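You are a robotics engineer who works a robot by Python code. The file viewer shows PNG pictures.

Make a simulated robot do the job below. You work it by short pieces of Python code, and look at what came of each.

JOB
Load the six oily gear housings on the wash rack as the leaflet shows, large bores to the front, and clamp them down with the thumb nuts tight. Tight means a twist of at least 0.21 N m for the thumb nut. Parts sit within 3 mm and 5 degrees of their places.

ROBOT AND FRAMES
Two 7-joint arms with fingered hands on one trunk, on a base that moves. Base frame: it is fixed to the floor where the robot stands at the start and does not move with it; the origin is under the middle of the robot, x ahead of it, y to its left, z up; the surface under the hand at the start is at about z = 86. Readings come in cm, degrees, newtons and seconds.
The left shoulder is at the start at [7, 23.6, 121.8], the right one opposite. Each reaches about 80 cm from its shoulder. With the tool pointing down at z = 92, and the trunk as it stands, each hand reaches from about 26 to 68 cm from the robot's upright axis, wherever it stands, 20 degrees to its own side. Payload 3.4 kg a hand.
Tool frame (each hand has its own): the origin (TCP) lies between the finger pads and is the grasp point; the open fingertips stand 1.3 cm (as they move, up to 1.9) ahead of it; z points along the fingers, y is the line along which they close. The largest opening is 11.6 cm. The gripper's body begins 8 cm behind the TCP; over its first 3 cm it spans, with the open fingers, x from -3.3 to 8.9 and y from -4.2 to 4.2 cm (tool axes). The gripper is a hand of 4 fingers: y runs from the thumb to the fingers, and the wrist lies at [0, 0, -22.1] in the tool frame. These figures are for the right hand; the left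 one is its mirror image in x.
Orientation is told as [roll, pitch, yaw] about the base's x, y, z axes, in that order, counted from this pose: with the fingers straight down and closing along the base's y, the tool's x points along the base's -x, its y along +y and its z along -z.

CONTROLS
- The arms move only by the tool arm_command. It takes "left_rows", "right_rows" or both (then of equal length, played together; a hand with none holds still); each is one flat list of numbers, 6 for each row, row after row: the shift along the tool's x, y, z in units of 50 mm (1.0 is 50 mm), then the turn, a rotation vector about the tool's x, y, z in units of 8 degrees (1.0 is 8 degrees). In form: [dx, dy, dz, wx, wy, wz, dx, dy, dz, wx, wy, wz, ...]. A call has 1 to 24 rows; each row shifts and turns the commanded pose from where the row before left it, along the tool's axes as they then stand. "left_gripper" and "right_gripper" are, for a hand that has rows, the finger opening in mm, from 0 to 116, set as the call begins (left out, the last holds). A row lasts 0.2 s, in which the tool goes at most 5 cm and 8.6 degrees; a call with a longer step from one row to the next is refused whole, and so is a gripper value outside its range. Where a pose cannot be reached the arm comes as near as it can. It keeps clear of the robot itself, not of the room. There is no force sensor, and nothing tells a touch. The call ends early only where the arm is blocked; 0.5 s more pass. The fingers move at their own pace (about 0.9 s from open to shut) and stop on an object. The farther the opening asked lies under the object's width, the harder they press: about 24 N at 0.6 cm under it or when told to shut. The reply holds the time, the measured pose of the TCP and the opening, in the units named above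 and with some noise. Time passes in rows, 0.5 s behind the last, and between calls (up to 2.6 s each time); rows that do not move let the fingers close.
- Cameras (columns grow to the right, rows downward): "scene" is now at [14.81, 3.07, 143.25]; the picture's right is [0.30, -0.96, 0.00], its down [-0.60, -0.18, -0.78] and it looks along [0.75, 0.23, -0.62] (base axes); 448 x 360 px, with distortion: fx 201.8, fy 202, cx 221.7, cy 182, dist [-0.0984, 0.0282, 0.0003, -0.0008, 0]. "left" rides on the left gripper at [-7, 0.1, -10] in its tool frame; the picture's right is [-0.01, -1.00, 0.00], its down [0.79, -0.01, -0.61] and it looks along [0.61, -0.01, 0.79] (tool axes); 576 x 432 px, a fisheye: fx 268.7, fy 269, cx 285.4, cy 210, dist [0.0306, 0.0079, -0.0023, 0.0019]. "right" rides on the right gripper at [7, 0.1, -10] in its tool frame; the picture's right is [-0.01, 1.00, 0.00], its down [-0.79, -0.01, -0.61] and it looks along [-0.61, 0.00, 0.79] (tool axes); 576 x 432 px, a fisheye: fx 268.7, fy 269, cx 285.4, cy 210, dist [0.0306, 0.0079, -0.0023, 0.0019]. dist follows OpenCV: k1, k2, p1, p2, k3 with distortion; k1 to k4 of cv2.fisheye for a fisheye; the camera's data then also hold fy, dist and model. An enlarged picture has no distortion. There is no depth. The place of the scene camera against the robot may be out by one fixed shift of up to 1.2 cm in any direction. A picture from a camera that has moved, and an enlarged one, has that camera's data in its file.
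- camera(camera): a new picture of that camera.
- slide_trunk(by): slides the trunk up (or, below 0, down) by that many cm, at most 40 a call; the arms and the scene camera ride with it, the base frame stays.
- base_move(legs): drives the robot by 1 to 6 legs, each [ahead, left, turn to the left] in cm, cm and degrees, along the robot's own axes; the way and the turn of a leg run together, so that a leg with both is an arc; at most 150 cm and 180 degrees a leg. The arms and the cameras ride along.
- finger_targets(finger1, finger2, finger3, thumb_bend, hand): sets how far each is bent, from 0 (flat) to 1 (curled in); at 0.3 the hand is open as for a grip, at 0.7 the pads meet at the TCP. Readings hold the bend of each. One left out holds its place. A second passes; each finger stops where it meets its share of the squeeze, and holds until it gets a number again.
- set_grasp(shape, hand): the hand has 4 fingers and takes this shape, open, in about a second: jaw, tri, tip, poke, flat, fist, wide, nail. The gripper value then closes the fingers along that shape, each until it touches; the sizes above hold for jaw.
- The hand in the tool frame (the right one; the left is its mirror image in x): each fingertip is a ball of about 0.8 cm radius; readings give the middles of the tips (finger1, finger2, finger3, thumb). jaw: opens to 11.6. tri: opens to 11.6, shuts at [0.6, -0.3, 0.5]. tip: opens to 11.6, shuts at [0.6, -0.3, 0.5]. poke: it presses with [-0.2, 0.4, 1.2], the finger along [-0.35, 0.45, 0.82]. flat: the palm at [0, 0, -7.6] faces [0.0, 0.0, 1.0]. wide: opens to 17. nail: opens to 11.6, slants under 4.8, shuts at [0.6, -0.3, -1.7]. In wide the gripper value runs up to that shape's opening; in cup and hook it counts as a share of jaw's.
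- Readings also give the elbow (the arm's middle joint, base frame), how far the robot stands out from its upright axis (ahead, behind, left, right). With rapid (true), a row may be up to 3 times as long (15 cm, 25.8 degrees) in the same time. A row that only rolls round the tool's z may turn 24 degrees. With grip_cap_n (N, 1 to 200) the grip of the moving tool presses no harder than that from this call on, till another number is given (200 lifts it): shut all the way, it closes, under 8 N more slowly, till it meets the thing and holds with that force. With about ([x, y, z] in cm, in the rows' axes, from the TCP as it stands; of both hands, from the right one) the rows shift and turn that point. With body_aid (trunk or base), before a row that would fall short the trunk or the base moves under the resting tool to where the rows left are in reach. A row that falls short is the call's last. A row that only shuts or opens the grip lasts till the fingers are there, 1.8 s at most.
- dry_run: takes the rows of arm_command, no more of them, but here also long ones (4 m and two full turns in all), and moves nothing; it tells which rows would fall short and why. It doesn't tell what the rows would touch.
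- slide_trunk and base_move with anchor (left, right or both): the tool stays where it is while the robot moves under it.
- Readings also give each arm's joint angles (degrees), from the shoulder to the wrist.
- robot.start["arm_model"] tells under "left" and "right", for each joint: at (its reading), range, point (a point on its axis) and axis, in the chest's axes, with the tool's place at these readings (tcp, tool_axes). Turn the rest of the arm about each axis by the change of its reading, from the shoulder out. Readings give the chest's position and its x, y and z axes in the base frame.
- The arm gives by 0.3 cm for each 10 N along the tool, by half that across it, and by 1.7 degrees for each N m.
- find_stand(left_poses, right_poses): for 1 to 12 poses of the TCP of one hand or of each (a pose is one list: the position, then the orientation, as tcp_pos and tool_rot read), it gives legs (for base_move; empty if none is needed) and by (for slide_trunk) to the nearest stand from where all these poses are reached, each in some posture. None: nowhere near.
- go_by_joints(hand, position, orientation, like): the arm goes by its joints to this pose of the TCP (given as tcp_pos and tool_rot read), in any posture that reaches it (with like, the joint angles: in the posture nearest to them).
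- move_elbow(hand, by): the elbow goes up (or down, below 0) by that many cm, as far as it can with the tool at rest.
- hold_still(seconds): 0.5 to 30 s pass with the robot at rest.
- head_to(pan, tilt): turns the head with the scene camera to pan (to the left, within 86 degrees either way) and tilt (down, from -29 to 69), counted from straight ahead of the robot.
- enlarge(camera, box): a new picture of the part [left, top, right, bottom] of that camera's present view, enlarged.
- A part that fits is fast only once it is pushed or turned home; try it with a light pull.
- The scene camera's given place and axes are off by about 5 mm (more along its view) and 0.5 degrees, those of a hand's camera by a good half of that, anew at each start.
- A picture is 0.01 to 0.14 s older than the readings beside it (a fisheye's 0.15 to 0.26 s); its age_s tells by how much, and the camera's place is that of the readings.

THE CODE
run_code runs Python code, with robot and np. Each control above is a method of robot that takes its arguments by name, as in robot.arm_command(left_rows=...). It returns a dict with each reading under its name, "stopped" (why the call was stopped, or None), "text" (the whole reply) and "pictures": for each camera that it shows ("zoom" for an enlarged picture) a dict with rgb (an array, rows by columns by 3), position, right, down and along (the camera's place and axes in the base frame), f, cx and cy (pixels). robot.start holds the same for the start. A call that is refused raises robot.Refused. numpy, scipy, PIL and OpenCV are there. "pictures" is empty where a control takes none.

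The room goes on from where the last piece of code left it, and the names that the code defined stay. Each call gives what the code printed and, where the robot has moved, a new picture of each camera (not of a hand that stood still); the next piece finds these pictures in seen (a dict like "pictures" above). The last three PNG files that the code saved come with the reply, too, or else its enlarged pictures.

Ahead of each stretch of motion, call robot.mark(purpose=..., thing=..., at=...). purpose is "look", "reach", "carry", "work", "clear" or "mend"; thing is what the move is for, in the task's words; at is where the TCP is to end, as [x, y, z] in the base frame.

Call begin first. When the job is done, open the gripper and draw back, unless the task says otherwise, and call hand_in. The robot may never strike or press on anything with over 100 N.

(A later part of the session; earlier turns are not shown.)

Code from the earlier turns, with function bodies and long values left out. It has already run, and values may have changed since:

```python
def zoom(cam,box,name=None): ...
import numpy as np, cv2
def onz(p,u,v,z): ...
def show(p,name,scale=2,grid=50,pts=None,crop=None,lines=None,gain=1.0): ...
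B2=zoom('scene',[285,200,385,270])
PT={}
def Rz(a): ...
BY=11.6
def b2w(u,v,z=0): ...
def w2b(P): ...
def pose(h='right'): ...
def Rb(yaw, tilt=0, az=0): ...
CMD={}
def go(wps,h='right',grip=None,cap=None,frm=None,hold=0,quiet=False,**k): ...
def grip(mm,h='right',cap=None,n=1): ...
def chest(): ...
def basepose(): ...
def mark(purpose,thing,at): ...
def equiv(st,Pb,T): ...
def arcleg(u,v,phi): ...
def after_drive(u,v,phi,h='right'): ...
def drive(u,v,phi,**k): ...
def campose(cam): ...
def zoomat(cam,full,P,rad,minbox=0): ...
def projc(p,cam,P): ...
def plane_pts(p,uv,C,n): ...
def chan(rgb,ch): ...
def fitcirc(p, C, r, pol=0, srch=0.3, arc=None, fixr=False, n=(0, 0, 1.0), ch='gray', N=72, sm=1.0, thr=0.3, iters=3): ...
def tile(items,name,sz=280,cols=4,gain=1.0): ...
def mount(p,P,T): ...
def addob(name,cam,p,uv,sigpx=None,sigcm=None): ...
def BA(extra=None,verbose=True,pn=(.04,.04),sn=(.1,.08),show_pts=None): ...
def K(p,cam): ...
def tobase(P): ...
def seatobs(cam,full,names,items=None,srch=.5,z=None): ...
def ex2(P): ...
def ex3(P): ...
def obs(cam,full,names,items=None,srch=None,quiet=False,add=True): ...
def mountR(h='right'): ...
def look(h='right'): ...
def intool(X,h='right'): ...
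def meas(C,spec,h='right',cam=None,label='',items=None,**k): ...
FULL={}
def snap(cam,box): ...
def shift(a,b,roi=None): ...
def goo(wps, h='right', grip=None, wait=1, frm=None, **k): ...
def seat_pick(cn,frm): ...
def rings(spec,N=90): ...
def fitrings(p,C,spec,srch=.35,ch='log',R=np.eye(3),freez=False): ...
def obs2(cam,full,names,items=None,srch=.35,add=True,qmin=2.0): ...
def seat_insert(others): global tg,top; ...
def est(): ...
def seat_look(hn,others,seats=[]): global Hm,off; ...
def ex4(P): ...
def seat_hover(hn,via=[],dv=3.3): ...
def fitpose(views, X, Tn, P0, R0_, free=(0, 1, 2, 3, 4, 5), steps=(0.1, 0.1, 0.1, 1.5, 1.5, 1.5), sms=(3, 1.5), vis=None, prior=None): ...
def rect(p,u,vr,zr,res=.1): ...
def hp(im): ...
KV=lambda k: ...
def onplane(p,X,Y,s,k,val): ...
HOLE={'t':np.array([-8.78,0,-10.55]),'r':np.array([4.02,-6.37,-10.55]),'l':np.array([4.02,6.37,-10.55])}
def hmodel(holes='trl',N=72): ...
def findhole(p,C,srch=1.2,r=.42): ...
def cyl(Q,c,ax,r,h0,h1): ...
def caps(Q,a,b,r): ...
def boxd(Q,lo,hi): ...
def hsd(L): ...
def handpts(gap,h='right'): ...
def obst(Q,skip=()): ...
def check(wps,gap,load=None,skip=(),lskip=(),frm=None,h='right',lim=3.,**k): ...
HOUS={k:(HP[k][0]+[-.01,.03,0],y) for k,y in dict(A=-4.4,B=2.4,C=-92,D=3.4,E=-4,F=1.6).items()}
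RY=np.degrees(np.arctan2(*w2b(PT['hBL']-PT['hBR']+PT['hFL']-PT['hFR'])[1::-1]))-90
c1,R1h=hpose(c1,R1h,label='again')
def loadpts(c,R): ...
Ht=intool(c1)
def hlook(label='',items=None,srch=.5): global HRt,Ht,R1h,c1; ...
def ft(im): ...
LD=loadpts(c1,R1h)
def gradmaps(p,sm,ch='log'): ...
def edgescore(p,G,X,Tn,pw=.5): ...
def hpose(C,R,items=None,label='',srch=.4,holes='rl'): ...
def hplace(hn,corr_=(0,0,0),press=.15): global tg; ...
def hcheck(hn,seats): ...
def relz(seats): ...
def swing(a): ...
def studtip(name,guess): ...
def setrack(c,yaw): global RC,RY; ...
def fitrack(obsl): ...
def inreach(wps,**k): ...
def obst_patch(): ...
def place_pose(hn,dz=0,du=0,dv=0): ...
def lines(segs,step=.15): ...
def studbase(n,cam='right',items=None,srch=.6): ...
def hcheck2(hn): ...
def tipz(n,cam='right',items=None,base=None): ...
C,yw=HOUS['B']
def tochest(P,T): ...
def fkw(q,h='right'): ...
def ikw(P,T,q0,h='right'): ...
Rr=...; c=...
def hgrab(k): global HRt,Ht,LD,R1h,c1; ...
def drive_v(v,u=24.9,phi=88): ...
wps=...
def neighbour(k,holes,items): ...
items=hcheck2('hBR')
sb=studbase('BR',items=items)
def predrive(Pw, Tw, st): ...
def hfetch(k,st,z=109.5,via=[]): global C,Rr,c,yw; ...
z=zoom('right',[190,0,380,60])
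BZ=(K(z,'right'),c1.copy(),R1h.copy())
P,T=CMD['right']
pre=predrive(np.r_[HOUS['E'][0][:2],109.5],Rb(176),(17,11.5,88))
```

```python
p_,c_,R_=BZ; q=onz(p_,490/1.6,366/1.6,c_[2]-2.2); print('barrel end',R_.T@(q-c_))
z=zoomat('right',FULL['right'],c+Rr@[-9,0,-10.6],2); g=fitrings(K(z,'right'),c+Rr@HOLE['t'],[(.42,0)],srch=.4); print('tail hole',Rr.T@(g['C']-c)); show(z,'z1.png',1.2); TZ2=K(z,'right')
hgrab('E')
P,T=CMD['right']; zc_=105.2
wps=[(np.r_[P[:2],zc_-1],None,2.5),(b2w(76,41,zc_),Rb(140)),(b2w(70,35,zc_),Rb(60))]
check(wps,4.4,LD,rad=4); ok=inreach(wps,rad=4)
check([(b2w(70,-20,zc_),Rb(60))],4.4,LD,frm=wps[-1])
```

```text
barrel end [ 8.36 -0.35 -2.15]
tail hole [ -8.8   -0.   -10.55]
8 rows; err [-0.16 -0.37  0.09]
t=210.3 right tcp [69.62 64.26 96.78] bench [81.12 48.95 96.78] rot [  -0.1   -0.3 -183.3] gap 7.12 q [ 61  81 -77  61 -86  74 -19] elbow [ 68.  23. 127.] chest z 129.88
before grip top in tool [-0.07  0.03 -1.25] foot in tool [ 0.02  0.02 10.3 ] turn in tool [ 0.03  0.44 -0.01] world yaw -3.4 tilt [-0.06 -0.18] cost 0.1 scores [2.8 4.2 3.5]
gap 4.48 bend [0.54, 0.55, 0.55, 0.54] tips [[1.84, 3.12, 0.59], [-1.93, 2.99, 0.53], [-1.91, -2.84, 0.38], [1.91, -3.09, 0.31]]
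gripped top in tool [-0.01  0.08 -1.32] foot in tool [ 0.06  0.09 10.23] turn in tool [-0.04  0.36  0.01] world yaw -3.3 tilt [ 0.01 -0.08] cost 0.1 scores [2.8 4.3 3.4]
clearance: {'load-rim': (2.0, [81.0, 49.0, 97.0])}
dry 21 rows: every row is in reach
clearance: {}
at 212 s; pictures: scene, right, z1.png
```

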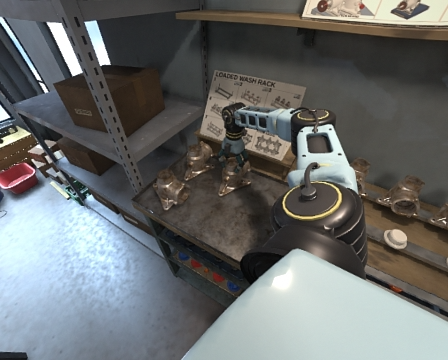

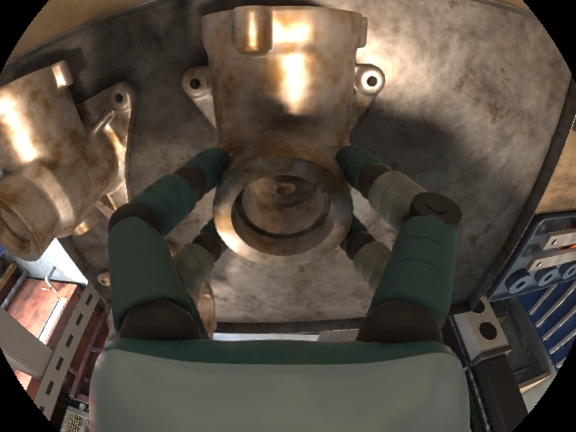

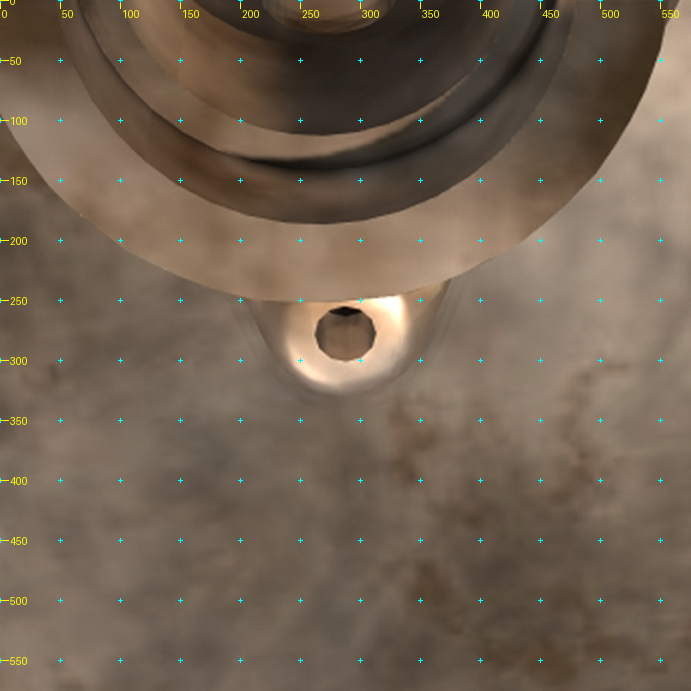

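```python
src=open('geo.py').read().replace('EX,3.7,0,8.8','EX,3.7,0,8.4').replace('EX,4.5,6.8,8.8','EX,4.5,6.6,8.4'); open('geo.py','w').write(src)
exec(src[src.index('def hsd('):src.index('_g=np.mgrid')])
def hcarry(hn,wps,vax,u=17):
    mark('carry','gear housing',place_pose(hn)[0])
    go(wps,frm=CMD['right'],rad=4,w=8.2); hlook('lifted')
    if not(Ht[2]<-.8 and abs(Ht[0])<.7): return False
    drive_v(vax,u); hlook('after drive'); return True
def hhover(hn,via):
    pp,Tp=place_pose(hn,3.6,du=-.3)
    wps=[(a,Tp if b is None else b) for a,b in via]+[(pp,Tp,3)]
    check(wps,4.4,LD,rad=4)
    if not inreach(wps+[place_pose(hn,-.3)],rad=4): return None
    mark('carry','gear housing',place_pose(hn)[0])
    go(wps,frm=CMD['right'],rad=4,w=8.2); items=[]; hlook('hover',items); return items
if hcarry('hFR',wps,-43.5):
    pp,Tp=place_pose('hFR',3.6,du=-.3)
    check([(b2w(74,-29.5,zc_),Rb(12)),(pp,Tp)],4.4,LD,rad=4); inreach([(b2w(74,-29.5,zc_),Rb(12)),(pp,Tp),place_pose('hFR',-.3)],rad=4)
```

```text
19 rows; err [-0.18 -0.19 -0.01]
t=217.2 right tcp [ 61.35  48.17 105.19] bench [ 69.78  34.85 105.19] rot [ 0.3 -0.2 60.3] gap 4.44 q [ 67 122 -81 120 -85  75 116] elbow [ 65.   5. 135.] chest z 130.06
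lifted top in tool [ 0.08  0.1  -1.3 ] foot in tool [-0.22  0.04 10.24] turn in tool [ 0.29 -1.48  0.36] world yaw -120.1 tilt [-0.58 -1.62] cost 0.6 scores [2.3 3.7 2.7]
leg [-54.6  -1.8   0.1] base [ 16.83 -43.98  87.92] odo [25.35, -39.78, 99.4] [ 16.83 -44.06   0.  ]
t=221.3 right tcp [ 72.37  -6.09 105.17] bench [ 69.67 -20.52 105.17] rot [ 0.3 -0.2 60.3] gap 4.44 q [ 67 122 -81 120 -85  75 116] elbow [ 65. -50. 135.] chest z 130.12
after drive top in tool [ 0.05  0.09 -1.26] foot in tool [-0.24  0.05 10.29] turn in tool [ 0.19 -1.45  0.23] world yaw -120.0 tilt [-0.5 -1.5] cost 0.2 scores [3.  3.  2.7]
clearance: {'load-seatFR': (1.2, [81.0, -33.0, 104.0]), 'load-seatFM': (2.8, [71.0, -24.0, 105.0]), 'load-BR': (1.7, [81.0, -33.0, 104.0])}
dry 12 rows: every row is in reach
at 221 s; pictures: scene, right, left, 600_zoom.png, 601_zoom.png, 602_zoom.png
```

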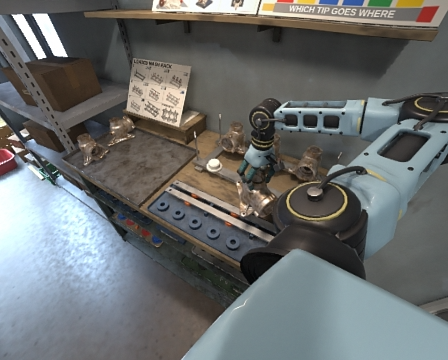

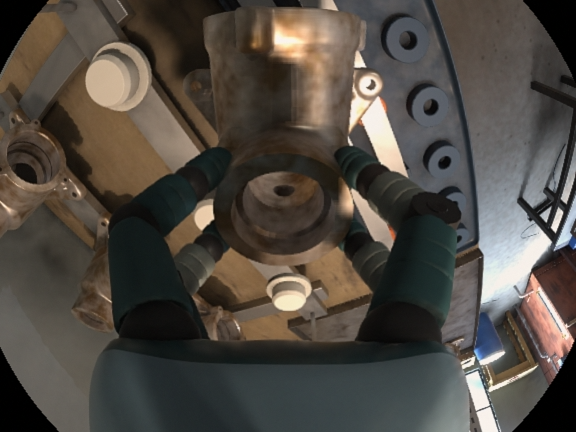

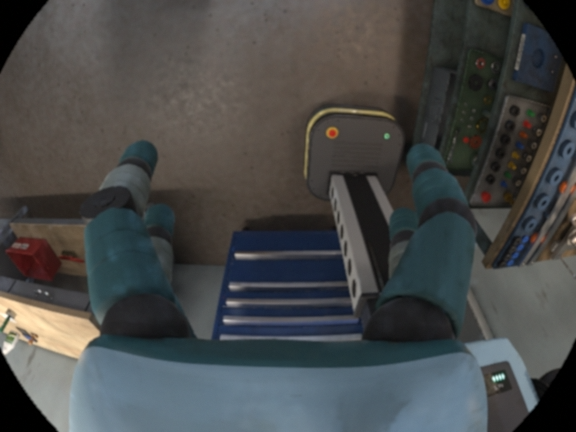

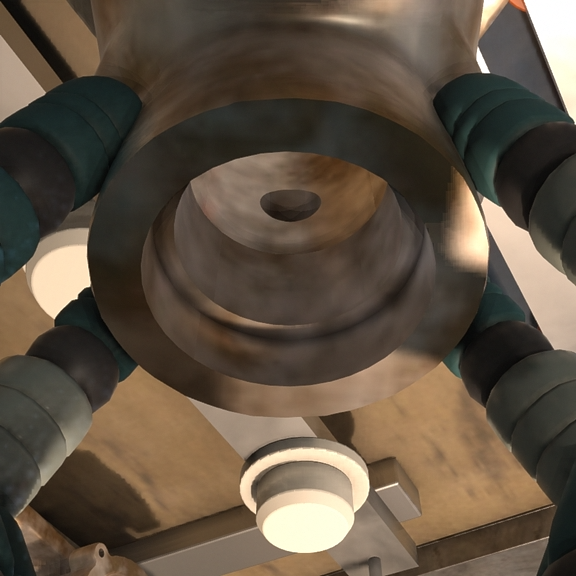

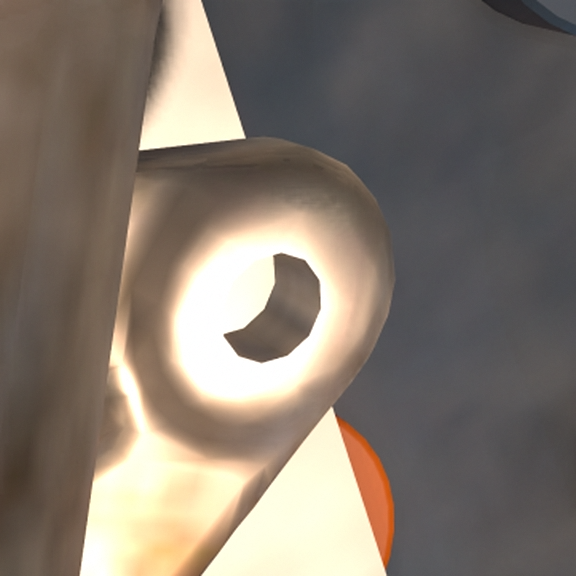

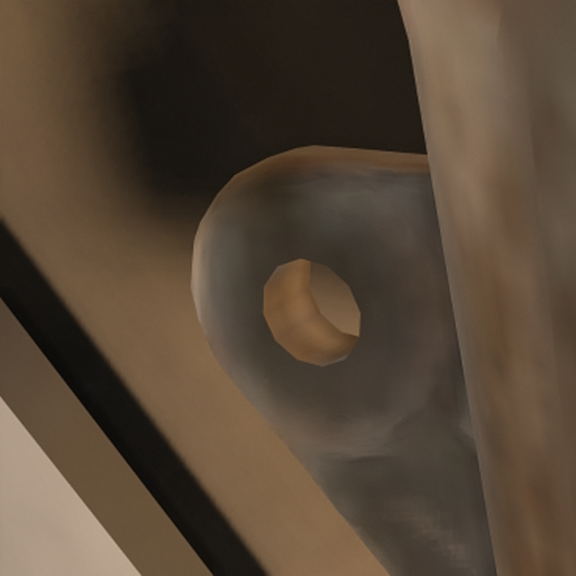

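```python
o=obs('right',FULL['right'],['cFR','cFL'],None,add=False)
items=hhover('hFR',[(b2w(74,-29.5,zc_),Rb(12))])
sb=studbase('FR',items=items); o=obs('right',FULL['right'],['cFM'],items,add=False); tile(items,'z1.png',260,5)
```

```text
right cFR ok  [0.02 0.01 0.  ] 2.243 0.013 0.96
right cFL ok  [-0.03 -0.07  0.  ] 2.261 0.01 0.65
clearance: {'load-seatFR': (1.2, [81.0, -33.0, 104.0]), 'load-seatFM': (2.8, [71.0, -24.0, 105.0]), 'load-BR': (1.7, [81.0, -33.0, 104.0])}
dry 12 rows: every row is in reach
11 rows; err [-0.02 -0.04 -0.09]
t=224.2 right tcp [ 86.17 -15.97 104.4 ] bench [ 81.2  -32.97 104.4 ] rot [ 0.1  1.6 -2.1] gap 4.44 q [ 68 133 -91 100 -77  71 145] elbow [ 62. -54. 136.] chest z 130.28
hover top in tool [ 0.06  0.09 -1.25] foot in tool [-0.26  0.05 10.29] turn in tool [ 0.23 -1.6   0.26] world yaw -182.5 tilt [-0.14  0.13] cost 0.1 scores [2.4 4.2 2.5]
stud FR [0.07 0.2  0.  ] score 1.78
right cFM ok  [0.12 0.07 0.  ] 2.242 0.012 0.88
at 224 s; pictures: scene, right, z1.png
```

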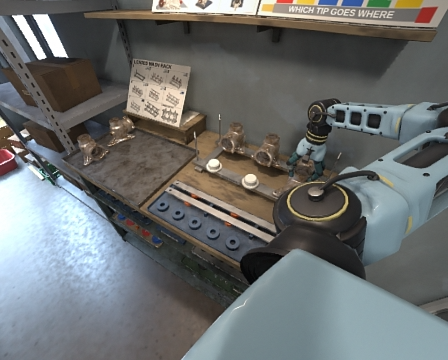

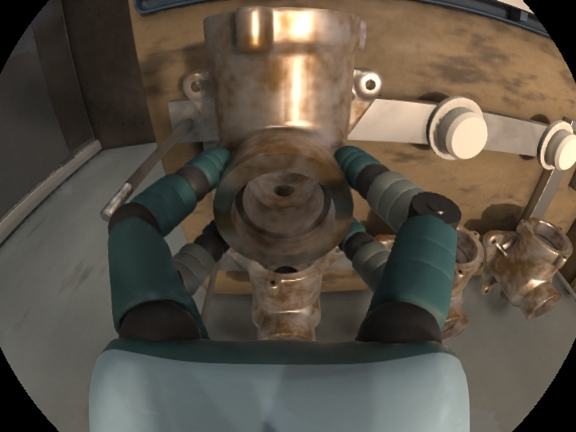

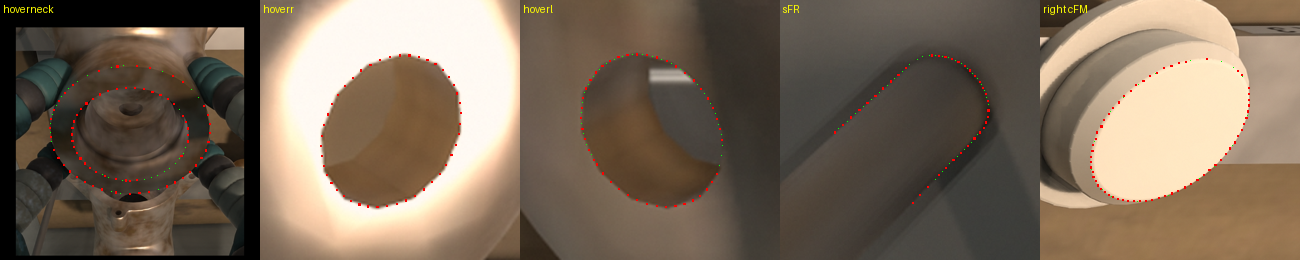

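```python
ok=hplace('hFR',np.array([.09,.15,0]),press=.45)
items=hcheck2('hFR'); sb=studbase('FR',items=items); tile(items,'z1.png',260,5)
```

```text
4 rows; err [ 0.12 -0.15  0.27]
t=225.6 right tcp [ 86.7  -15.87 102.77] bench [ 81.74 -32.98 102.77] rot [ 0.4  1.6 -2.5] gap 4.44 q [ 68 132 -94  99 -77  68 144] elbow [ 62. -54. 136.] chest z 130.28
4 rows; err [ 0.02 -0.06  0.55]
t=227.1 right tcp [ 86.6  -15.78 101.  ] bench [ 81.66 -32.87 101.  ] rot [ 0.3  1.7 -2.6] gap 4.45 q [ 70 130 -98  98 -78  66 144] elbow [ 63. -53. 135.] chest z 130.13
placed top in tool [ 0.05  0.09 -1.28] foot in tool [-0.28  0.02 10.27] turn in tool [ 0.36 -1.62  0.2 ] world yaw -182.7 tilt [-0.12 -0.07] cost 0.2 scores [2.2 4.3 2.6]
top vs plan [0.17 0.16 0.07] chest [0.0014, 0.0017, 1.0]
stud FR [0.07 0.15 0.  ] score 1.81
at 227 s; pictures: scene, right, z1.png
```

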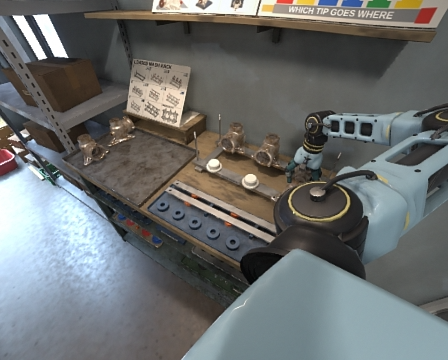

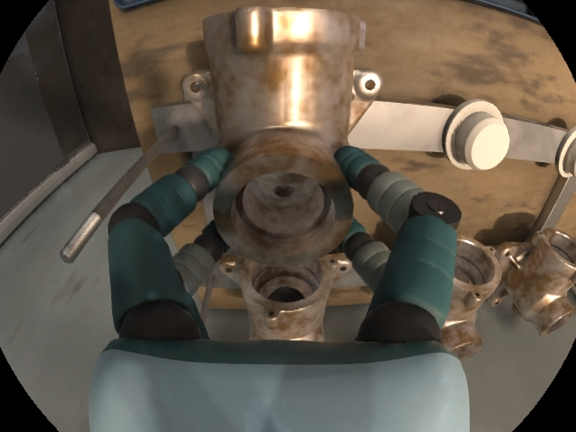

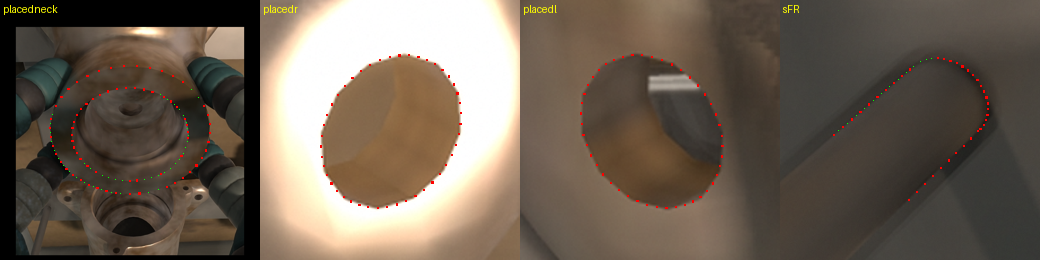

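```python
HOUS['FR']=(PT['hFR']+[0,0,12.78],180+RY)
ok=hfetch('C',(17,20,88),z=107.5,via=[])
```

```text
clearance: {'hand-studFR': (2.3, [82.0, -33.0, 101.0]), 'hand-FR': (0.5, [82.0, -33.0, 101.0])}
clearance: {}
dry 16 rows: every row is in reach
16 rows; err [0.05 0.07 0.17]
t=232.4 right tcp [ 59.88  16.51 107.67] bench [ 61.98   4.13 107.67] rot [-0.3  0.1 87.9] gap 7.09 q [ 74  67 -68  83 -97  96 104] elbow [ 65. -26. 128.] chest z 130.07
leg [64.   2.   0.1] base [16.91 19.82 88.12] odo [12.53, 22.57, 99.6] [16.81 19.59  0.  ]
t=236.9 right tcp [ 47.12  79.16 107.83] bench [ 62.07  68.07 107.83] rot [-0.3  0.  88.1] gap 7.09 q [ 74  68 -68  83 -97  96 104] elbow [ 65.  38. 127.] chest z 129.99
C top in tool [0.15 0.09 9.67] foot in tool [ 0.13  0.14 21.22] turn in tool [-0.25 -0.12  0.42] world yaw -92.4 tilt [ 0.04 -0.07] cost 1.4 scores [2.3 4.8 3.8]
at 237 s; pictures: scene, right, left, z2.png
```

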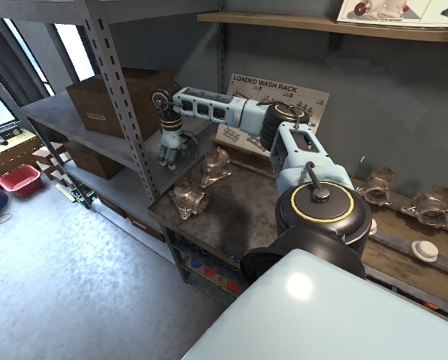

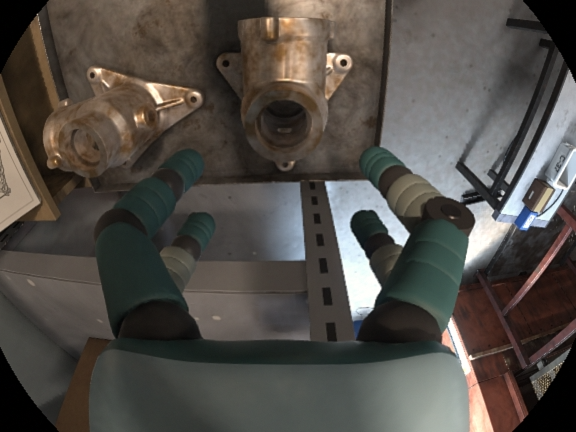

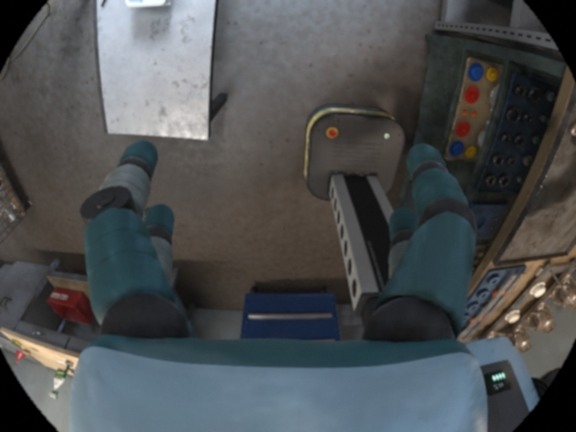

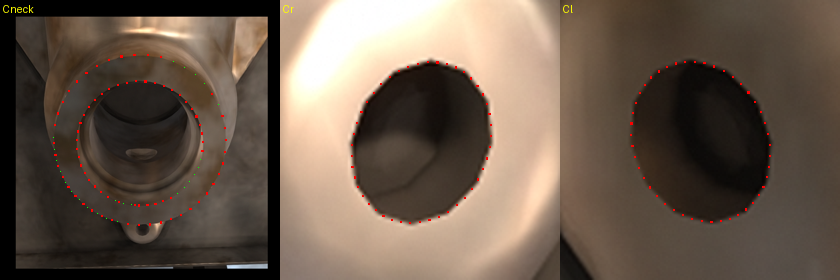

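```python
hgrab('C')
P,T=CMD['right']; zc_=105.2
wps=[(np.r_[P[:2],zc_-1],None,2.5),(b2w(63,58,zc_),Rb(85)),(b2w(69.5,43,zc_),Rb(58))]
check(wps,4.4,LD,rad=4); check([(b2w(69.5,-3,zc_),Rb(58))],4.4,LD,frm=wps[-1])
if inreach(wps,rad=4) and hcarry('hFM',wps,-25):
    items=hhover('hFM',[(b2w(74,-11,zc_),Rb(12))])
    if items is not None:
        o=obs('right',FULL['right'],['cFL'],items,add=False); dn=neighbour('FR','r',items); tile(items,'z1.png',260,5)
```

```text
7 rows; err [-0.17  0.15 -0.09]
t=238.8 right tcp [47.01 79.23 96.63] bench [61.98 68.16 96.63] rot [ 0.  -0.1 87.4] gap 7.09 q [  62   65  -72   79 -100   80  103] elbow [ 65.  38. 124.] chest z 130.03
before grip top in tool [-0.08  0.04 -1.21] foot in tool [-0.08  0.02 10.34] turn in tool [ 0.08  0.01 -0.12] world yaw -92.3 tilt [-0.11  0.02] cost 0.2 scores [2.5 4.  3.2]
gap 4.54 bend [0.55, 0.55, 0.55, 0.54] tips [[1.93, 2.94, 0.39], [-1.94, 3.02, 0.41], [-1.96, -2.98, 0.4], [1.94, -2.85, 0.35]]
gripped top in tool [-0.12  0.07 -1.39] foot in tool [-0.08  0.04 10.16] turn in tool [ 0.15  0.2  -0.02] world yaw -92.3 tilt [-0.07  0.05] cost 0.2 scores [2.6 4.  3.2]
clearance: {'load-rim': (1.4, [62.0, 68.0, 97.0])}
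clearance: {}
dry 12 rows: every row is in reach
12 rows; err [-0.07  0.    0.05]
t=244.5 right tcp [ 59.36  56.1  105.25] bench [ 69.43  43.02 105.25] rot [-0.1 -0.1 58.1] gap 4.51 q [ 65 124 -80 122 -84  73 119] elbow [ 65.  14. 136.] chest z 130.26
lifted top in tool [-0.08  0.07 -1.35] foot in tool [-0.18 -0.01 10.2 ] turn in tool [ 0.42 -0.52  0.24] world yaw -122.1 tilt [-0.69 -0.49] cost 0.0 scores [2.7 3.2 2.2]
leg [-45.   -1.3  -0.1] base [ 17.02 -25.18  88.12] odo [21.45, -22.02, 99.8] [ 16.58 -25.88   0.  ]
t=248.1 right tcp [ 68.22  11.73 105.2 ] bench [ 69.19  -2.23 105.2 ] rot [-0.1 -0.1 58.1] gap 4.48 q [ 65 124 -80 122 -84  73 119] elbow [ 64. -32. 136.] chest z 130.21
after drive top in tool [-0.09  0.07 -1.33] foot in tool [-0.23  0.02 10.22] turn in tool [ 0.24 -0.73  0.13] world yaw -121.9 tilt [-0.55 -0.71] cost 0.1 scores [2.9 3.3 2.5]
clearance: {'load-seatFM': (1.2, [82.0, -14.0, 104.0]), 'load-BM': (1.6, [82.0, -14.0, 104.0])}
dry 12 rows: every row is in reach
11 rows; err [ 0.02 -0.1  -0.05]
t=251.0 right tcp [ 83.21   2.27 104.38] bench [ 81.97 -14.51 104.38] rot [-0.1  0.9 -2.5] gap 4.48 q [ 65 133 -91  99 -75  69 143] elbow [ 62. -35. 137.] chest z 130.34
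hover top in tool [-0.08  0.07 -1.31] foot in tool [-0.26  0.02 10.24] turn in tool [ 0.24 -0.88  0.14] world yaw -182.7 tilt [0.03 0.31] cost 0.1 scores [2.5 4.2 2.4]
right cFL ok  [ 0.14 -0.01  0.  ] 2.25 0.005 0.85
FR r [0.22 0.11 0.  ] 3.0
at 251 s; pictures: scene, right, left, z1.png
```

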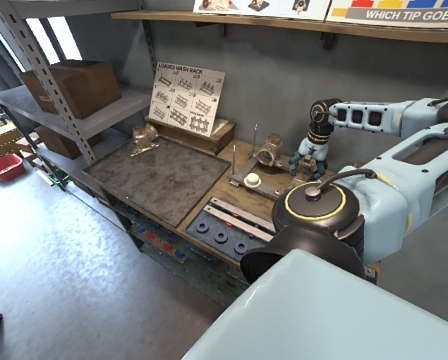

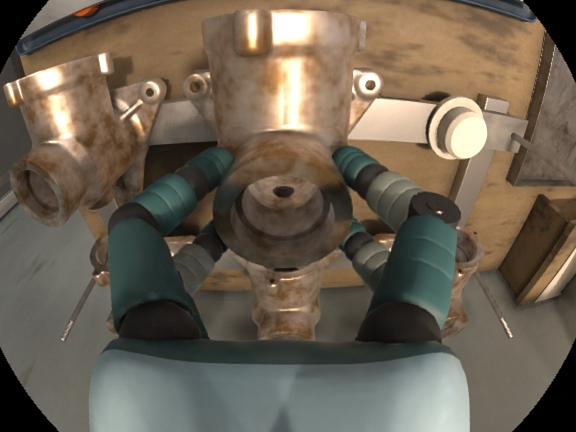

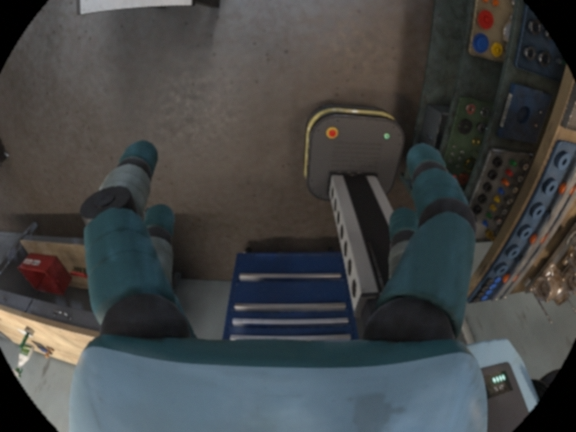

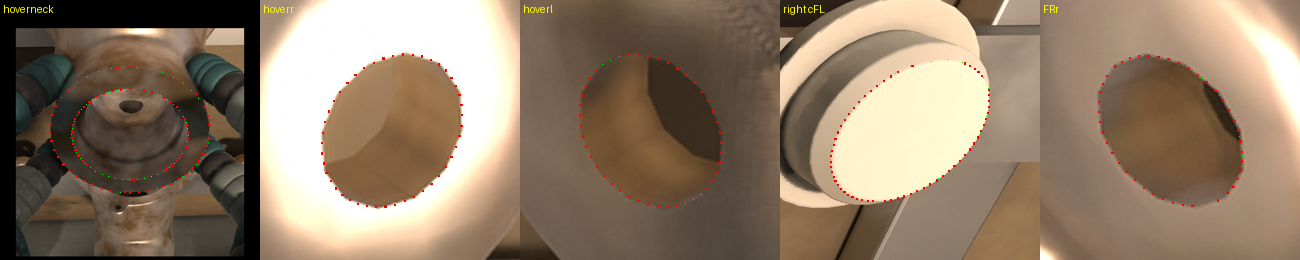

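```python
ok=hplace('hFM',np.array([.16,.04,0]),press=.45)
items=hcheck2('hFM'); o=obs('right',FULL['right'],['cFL'],items,add=False); tile(items,'z1.png',260,5)
```

```text
4 rows; err [-0.1  -0.28  0.1 ]
t=252.4 right tcp [ 83.54   2.19 102.55] bench [ 82.27 -14.65 102.55] rot [ 0.6  0.7 -2.4] gap 4.48 q [ 67 132 -95  98 -76  66 143] elbow [ 62. -35. 136.] chest z 130.17
4 rows; err [-0.07 -0.15  0.64]
t=253.9 right tcp [ 83.57   2.32 101.04] bench [ 82.33 -14.53 101.04] rot [ 0.5  0.7 -2.4] gap 4.47 q [ 67 130 -97  96 -76  64 142] elbow [ 63. -34. 136.] chest z 130.24
placed top in tool [-0.11  0.07 -1.34] foot in tool [-0.24 -0.02 10.21] turn in tool [ 0.48 -0.67  0.01] world yaw -182.4 tilt [-0.04  0.01] cost 0.2 scores [2.2 4.1 2.4]
top vs plan [ 0.24 -0.01  0.02] chest [0.0007, 0.0016, 1.0]
right cFL ok  [ 0.14 -0.05  0.  ] 2.245 0.014 0.89
at 254 s; pictures: scene, right, z1.png
```

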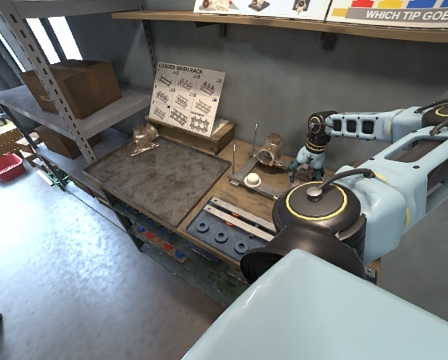

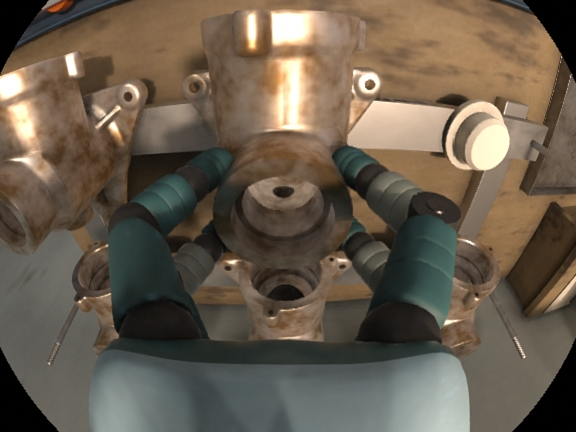

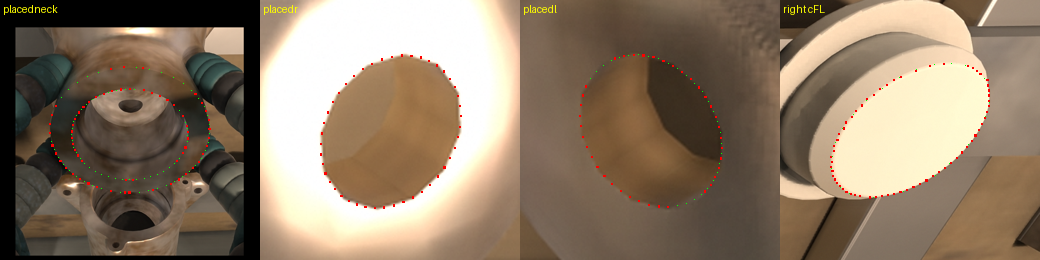

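```python
HOUS['FM']=(PT['hFM']+[0,0,12.78],180+RY)
P,T=CMD['right']; pre=predrive(np.r_[HOUS['D'][0][:2],109.5],Rb(183),(17,31,88)); print(w2b(pre[0]))
ok=hfetch('D',(17,31,88),via=[((P+pre[0])/2*[1,1,0]+[0,0,109.5],Rb(90))])
```

```text
[ 81.22  12.03 109.5 ]
clearance: {'hand-studFL': (2.9, [81.0, 10.0, 110.0]), 'hand-FM': (0.4, [82.0, -14.0, 101.0])}
clearance: {'hand-studFL': (2.9, [81.0, 18.0, 110.0])}
dry 29 rows: every row is in reach
27 rows; err [-0.   -0.14  0.28]
t=261.8 right tcp [ 77.14  27.98 109.78] bench [ 81.19  11.9  109.78] rot [  -0.4    0.4 -176.7] gap 7.08 q [ 68  87 -64  69 -93  93 -23] elbow [ 68. -16. 131.] chest z 130.36
leg [56.2  1.6 -0.1] base [17.04 30.72 88.03] odo [10.29, 33.28, 99.6] [16.77 30.53  0.  ]
t=265.7 right tcp [ 66.2   82.7  109.77] bench [ 81.48  67.7  109.77] rot [  -0.5    0.4 -176.8] gap 7.08 q [ 68  87 -64  69 -93  93 -23] elbow [ 68.  40. 130.] chest z 130.39
D top in tool [-0.26 -0.12 11.74] foot in tool [-0.33 -0.05 23.29] turn in tool [-0.36 -0.36 -0.44] world yaw 3.7 tilt [ 0.   -0.18] cost 1.2 scores [2.1 5.2 3.5]
at 266 s; pictures: scene, right, left, z2.png
```

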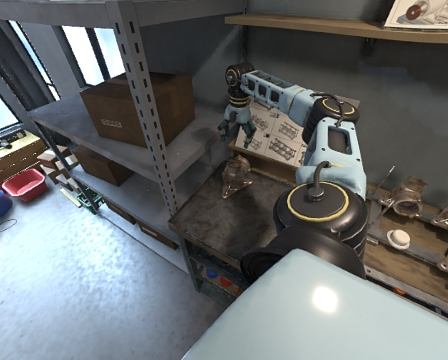

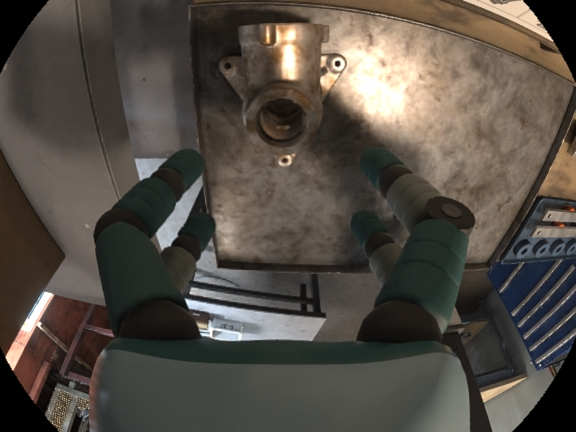

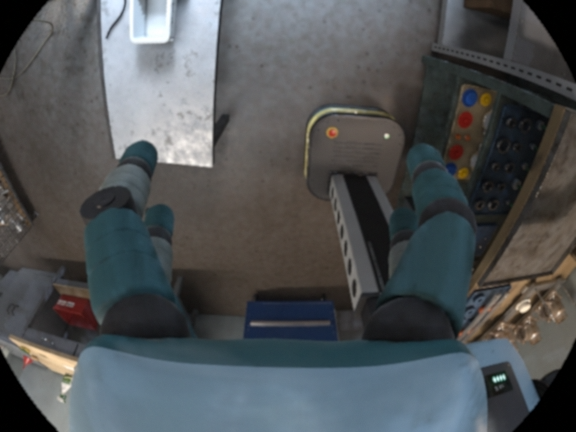

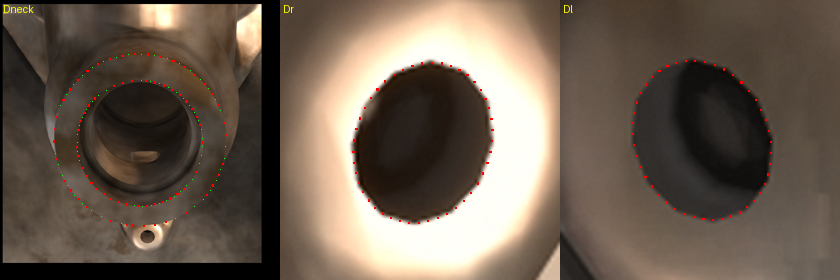

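```python
hgrab('D')
P,T=CMD['right']; zc_=105.2
wps=[(np.r_[P[:2],zc_-1],None,2.5),(b2w(77,61,zc_),Rb(150)),(b2w(69.5,53.5,zc_),Rb(58))]
check(wps,4.4,LD,rad=4); check([(b2w(69.5,12,zc_),Rb(58))],4.4,LD,frm=wps[-1])
if inreach(wps,rad=4) and hcarry('hFL',wps,-10):
    pp,Tp=place_pose('hFL',3.6,du=-.3); via=[(b2w(71,5,zc_),Rb(25)),(b2w(76,3.2,zc_),Tp)]
    check(via+[(pp,Tp)],4.4,LD,rad=4); inreach(via+[(pp,Tp),place_pose('hFL',-.3)],rad=4)
```

```text
8 rows; err [-0.15 -0.1  -0.14]
t=267.8 right tcp [65.93 82.98 96.54] bench [81.27 68.03 96.54] rot [   0.     0.  -176.3] gap 7.08 q [ 55  82 -71  63 -87  74 -26] elbow [ 68.  42. 127.] chest z 130.32
before grip top in tool [-0.11  0.08 -1.21] foot in tool [-0.07  0.05 10.34] turn in tool [ 0.16  0.21 -0.01] world yaw 3.6 tilt [-0.09 -0.17] cost 0.1 scores [2.6 4.6 3.1]
gap 4.54 bend [0.55, 0.55, 0.55, 0.54] tips [[1.92, 2.99, 0.42], [-1.86, 3.05, 0.4], [-1.91, -3.03, 0.34], [1.89, -3.0, 0.37]]
gripped top in tool [-0.09  0.02 -1.38] foot in tool [-0.09  0.   10.17] turn in tool [ 0.08  0.03 -0.03] world yaw 3.7 tilt [ 0.05 -0.03] cost 0.1 scores [2.8 4.7 3. ]
clearance: {'load-rim': (1.9, [81.0, 68.0, 97.0])}
clearance: {}
dry 22 rows: every row is in reach
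21 rows; err [0.08 0.09 0.06]
t=274.8 right tcp [ 57.4   66.47 105.26] bench [ 69.59  53.57 105.26] rot [ 0.  -0.1 58.2] gap 4.53 q [ 57 125 -76 122 -82  69 118] elbow [ 65.  25. 138.] chest z 130.27
lifted top in tool [-0.03  0.08 -1.37] foot in tool [-0.32  0.01 10.18] turn in tool [ 0.31 -1.44  0.03] world yaw -121.8 tilt [-0.68 -1.38] cost 0.3 scores [2.4 3.6 2.2]
leg [-40.7  -1.1  -0. ] base [17.   -9.84 88.06] odo [18.78, -6.5, 99.8] [ 17.09 -10.14   0.  ]
t=277.8 right tcp [ 65.14  26.66 105.23] bench [ 69.17  13.02 105.23] rot [ 0.2  0.1 57.9] gap 4.53 q [ 57 125 -76 122 -82  69 118] elbow [ 64. -15. 138.] chest z 130.24
after drive top in tool [-0.05  0.07 -1.33] foot in tool [-0.32  0.02 10.22] turn in tool [ 0.27 -1.36  0.02] world yaw -122.3 tilt [-0.58 -1.21] cost 0.2 scores [3.  3.7 3.1]
clearance: {'load-seatFL': (1.2, [83.0, 4.0, 104.0]), 'load-BL': (1.7, [83.0, 4.0, 104.0])}
dry 13 rows: every row is in reach
at 278 s; pictures: scene, right, left, 699_zoom.png, 700_zoom.png, 701_zoom.png
```

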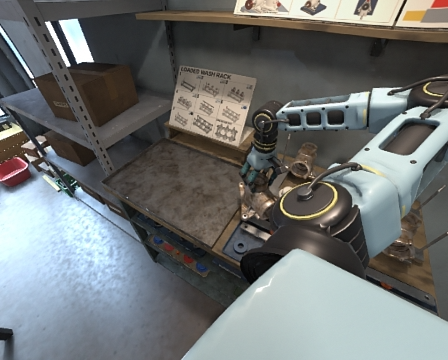

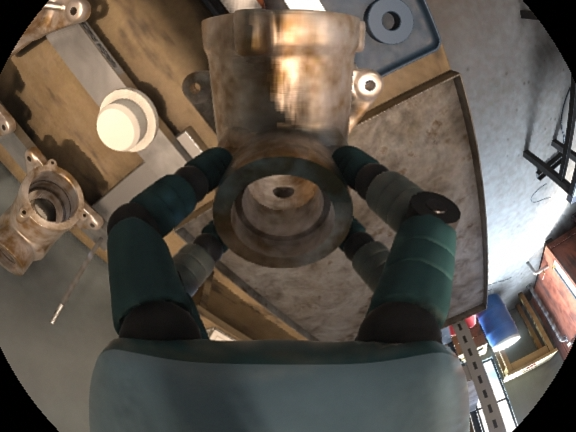

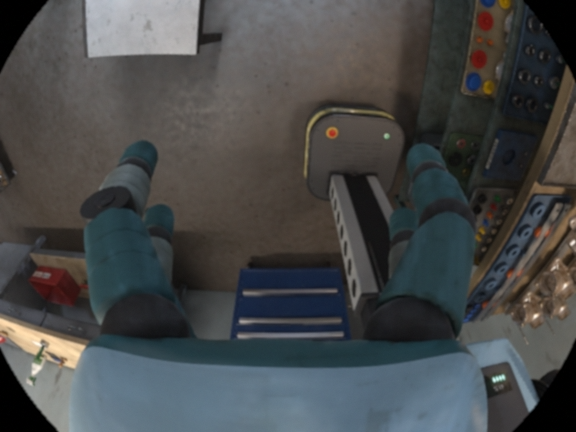

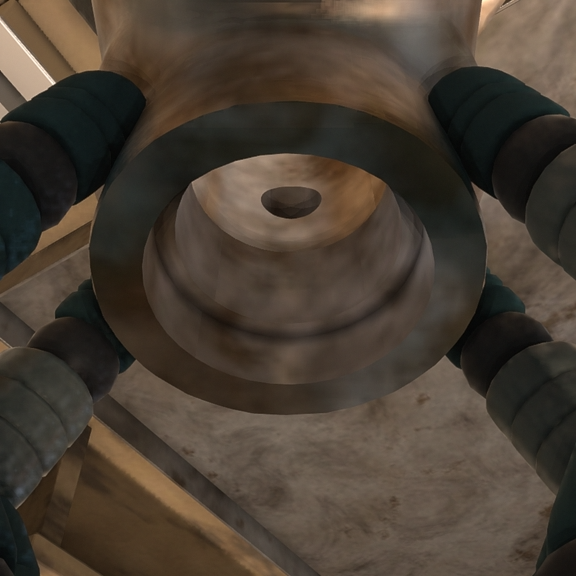

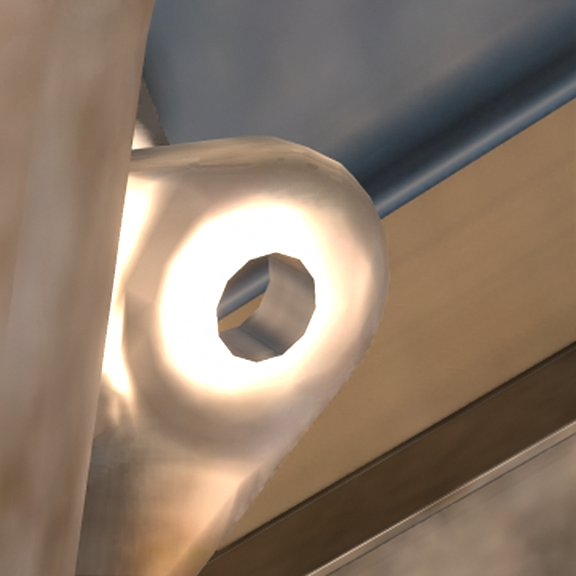

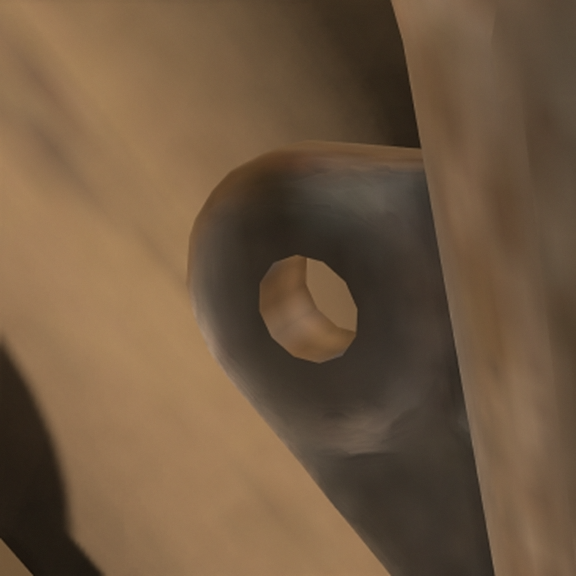

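```python
o=obs('right',FULL['right'],['cFL'],None,add=False)
items=hhover('hFL',[(b2w(71,5,zc_),Rb(25)),(b2w(76,3.2,zc_),None)])
sb=studbase('FL',items=items); dn=neighbour('FM','r',items); tile(items,'z1.png',260,5)
```

```text
right cFL ok  [ 0.04 -0.06  0.  ] 2.253 0.012 0.89
clearance: {'load-seatFL': (1.2, [83.0, 4.0, 104.0]), 'load-BL': (1.7, [83.0, 4.0, 104.0])}
dry 14 rows: every row is in reach
12 rows; err [-0.02 -0.01 -0.09]
t=280.6 right tcp [ 80.31  20.66 104.34] bench [ 82.82   4.09 104.34] rot [-0.2  1.  -2.6] gap 4.5 q [ 57 128 -87  96 -70  66 144] elbow [ 63. -17. 138.] chest z 130.28
hover top in tool [-0.03  0.07 -1.32] foot in tool [-0.4   0.03 10.22] turn in tool [ 0.23 -1.8  -0.08] world yaw -182.3 tilt [-0.74  0.25] cost 0.0 scores [2.6 3.6 3.4]
stud FL [ 0.07 -0.04  0.  ] score 3.10
FM r [ 0.3  -0.01  0.  ] 3.4
at 281 s; pictures: scene, right, z1.png
```

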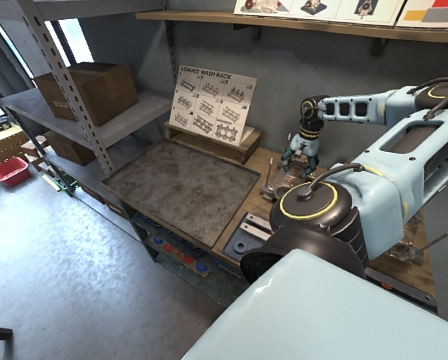

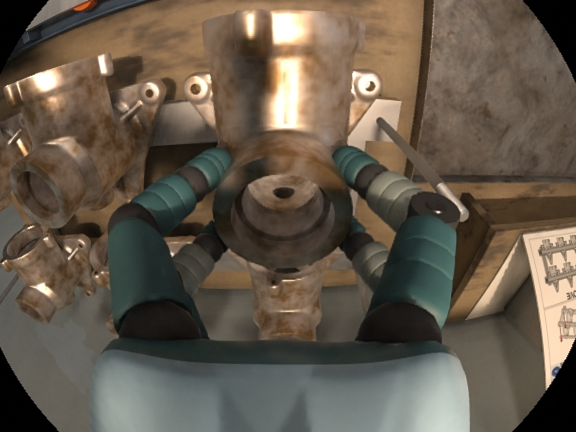

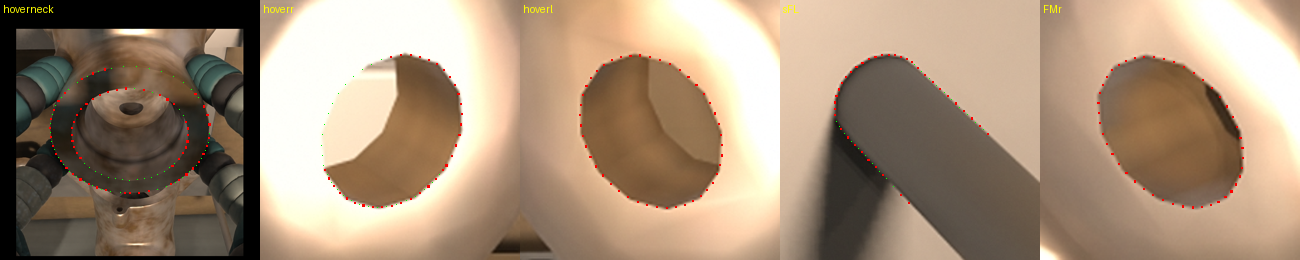

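```python
ok=hplace('hFL',np.array([.1,-.03,0]),press=.45)
items=hcheck2('hFL'); sb=studbase('FL',items=items); tile(items,'z1.png',260,5)
z=zoomat('right',FULL['right'],b2w(66,-5,88),7); show(z,'z2.png',1.6)
show(B2,'z3.png',4,crop=(140,60,400,200),grid=20)
```

```text
4 rows; err [0.04 0.18 0.13]
t=281.8 right tcp [ 80.77  20.87 102.57] bench [ 83.32   4.2  102.57] rot [ 0.4  2.  -3. ] gap 4.5 q [ 57 126 -90  93 -69  64 143] elbow [ 64. -16. 138.] chest z 130.28
4 rows; err [-0.03  0.05  0.44]
t=283.2 right tcp [ 80.7   20.74 100.83] bench [ 83.22   4.09 100.83] rot [ 0.5  2.  -3. ] gap 4.5 q [ 59 124 -92  92 -70  62 143] elbow [ 65. -16. 137.] chest z 130.17
placed top in tool [-0.04  0.08 -1.35] foot in tool [-0.42 -0.   10.19] turn in tool [ 0.41 -1.9  -0.1 ] world yaw -183.0 tilt [-0.04 -0.04] cost 0.1 scores [2.4 4.3 3.9]
top vs plan [ 0.1   0.04 -0.05] chest [0.001, 0.0016, 1.0]
stud FL [ 0.04 -0.1   0.  ] score 2.98
at 283 s; pictures: scene, right, z1.png, z2.png, z3.png
```

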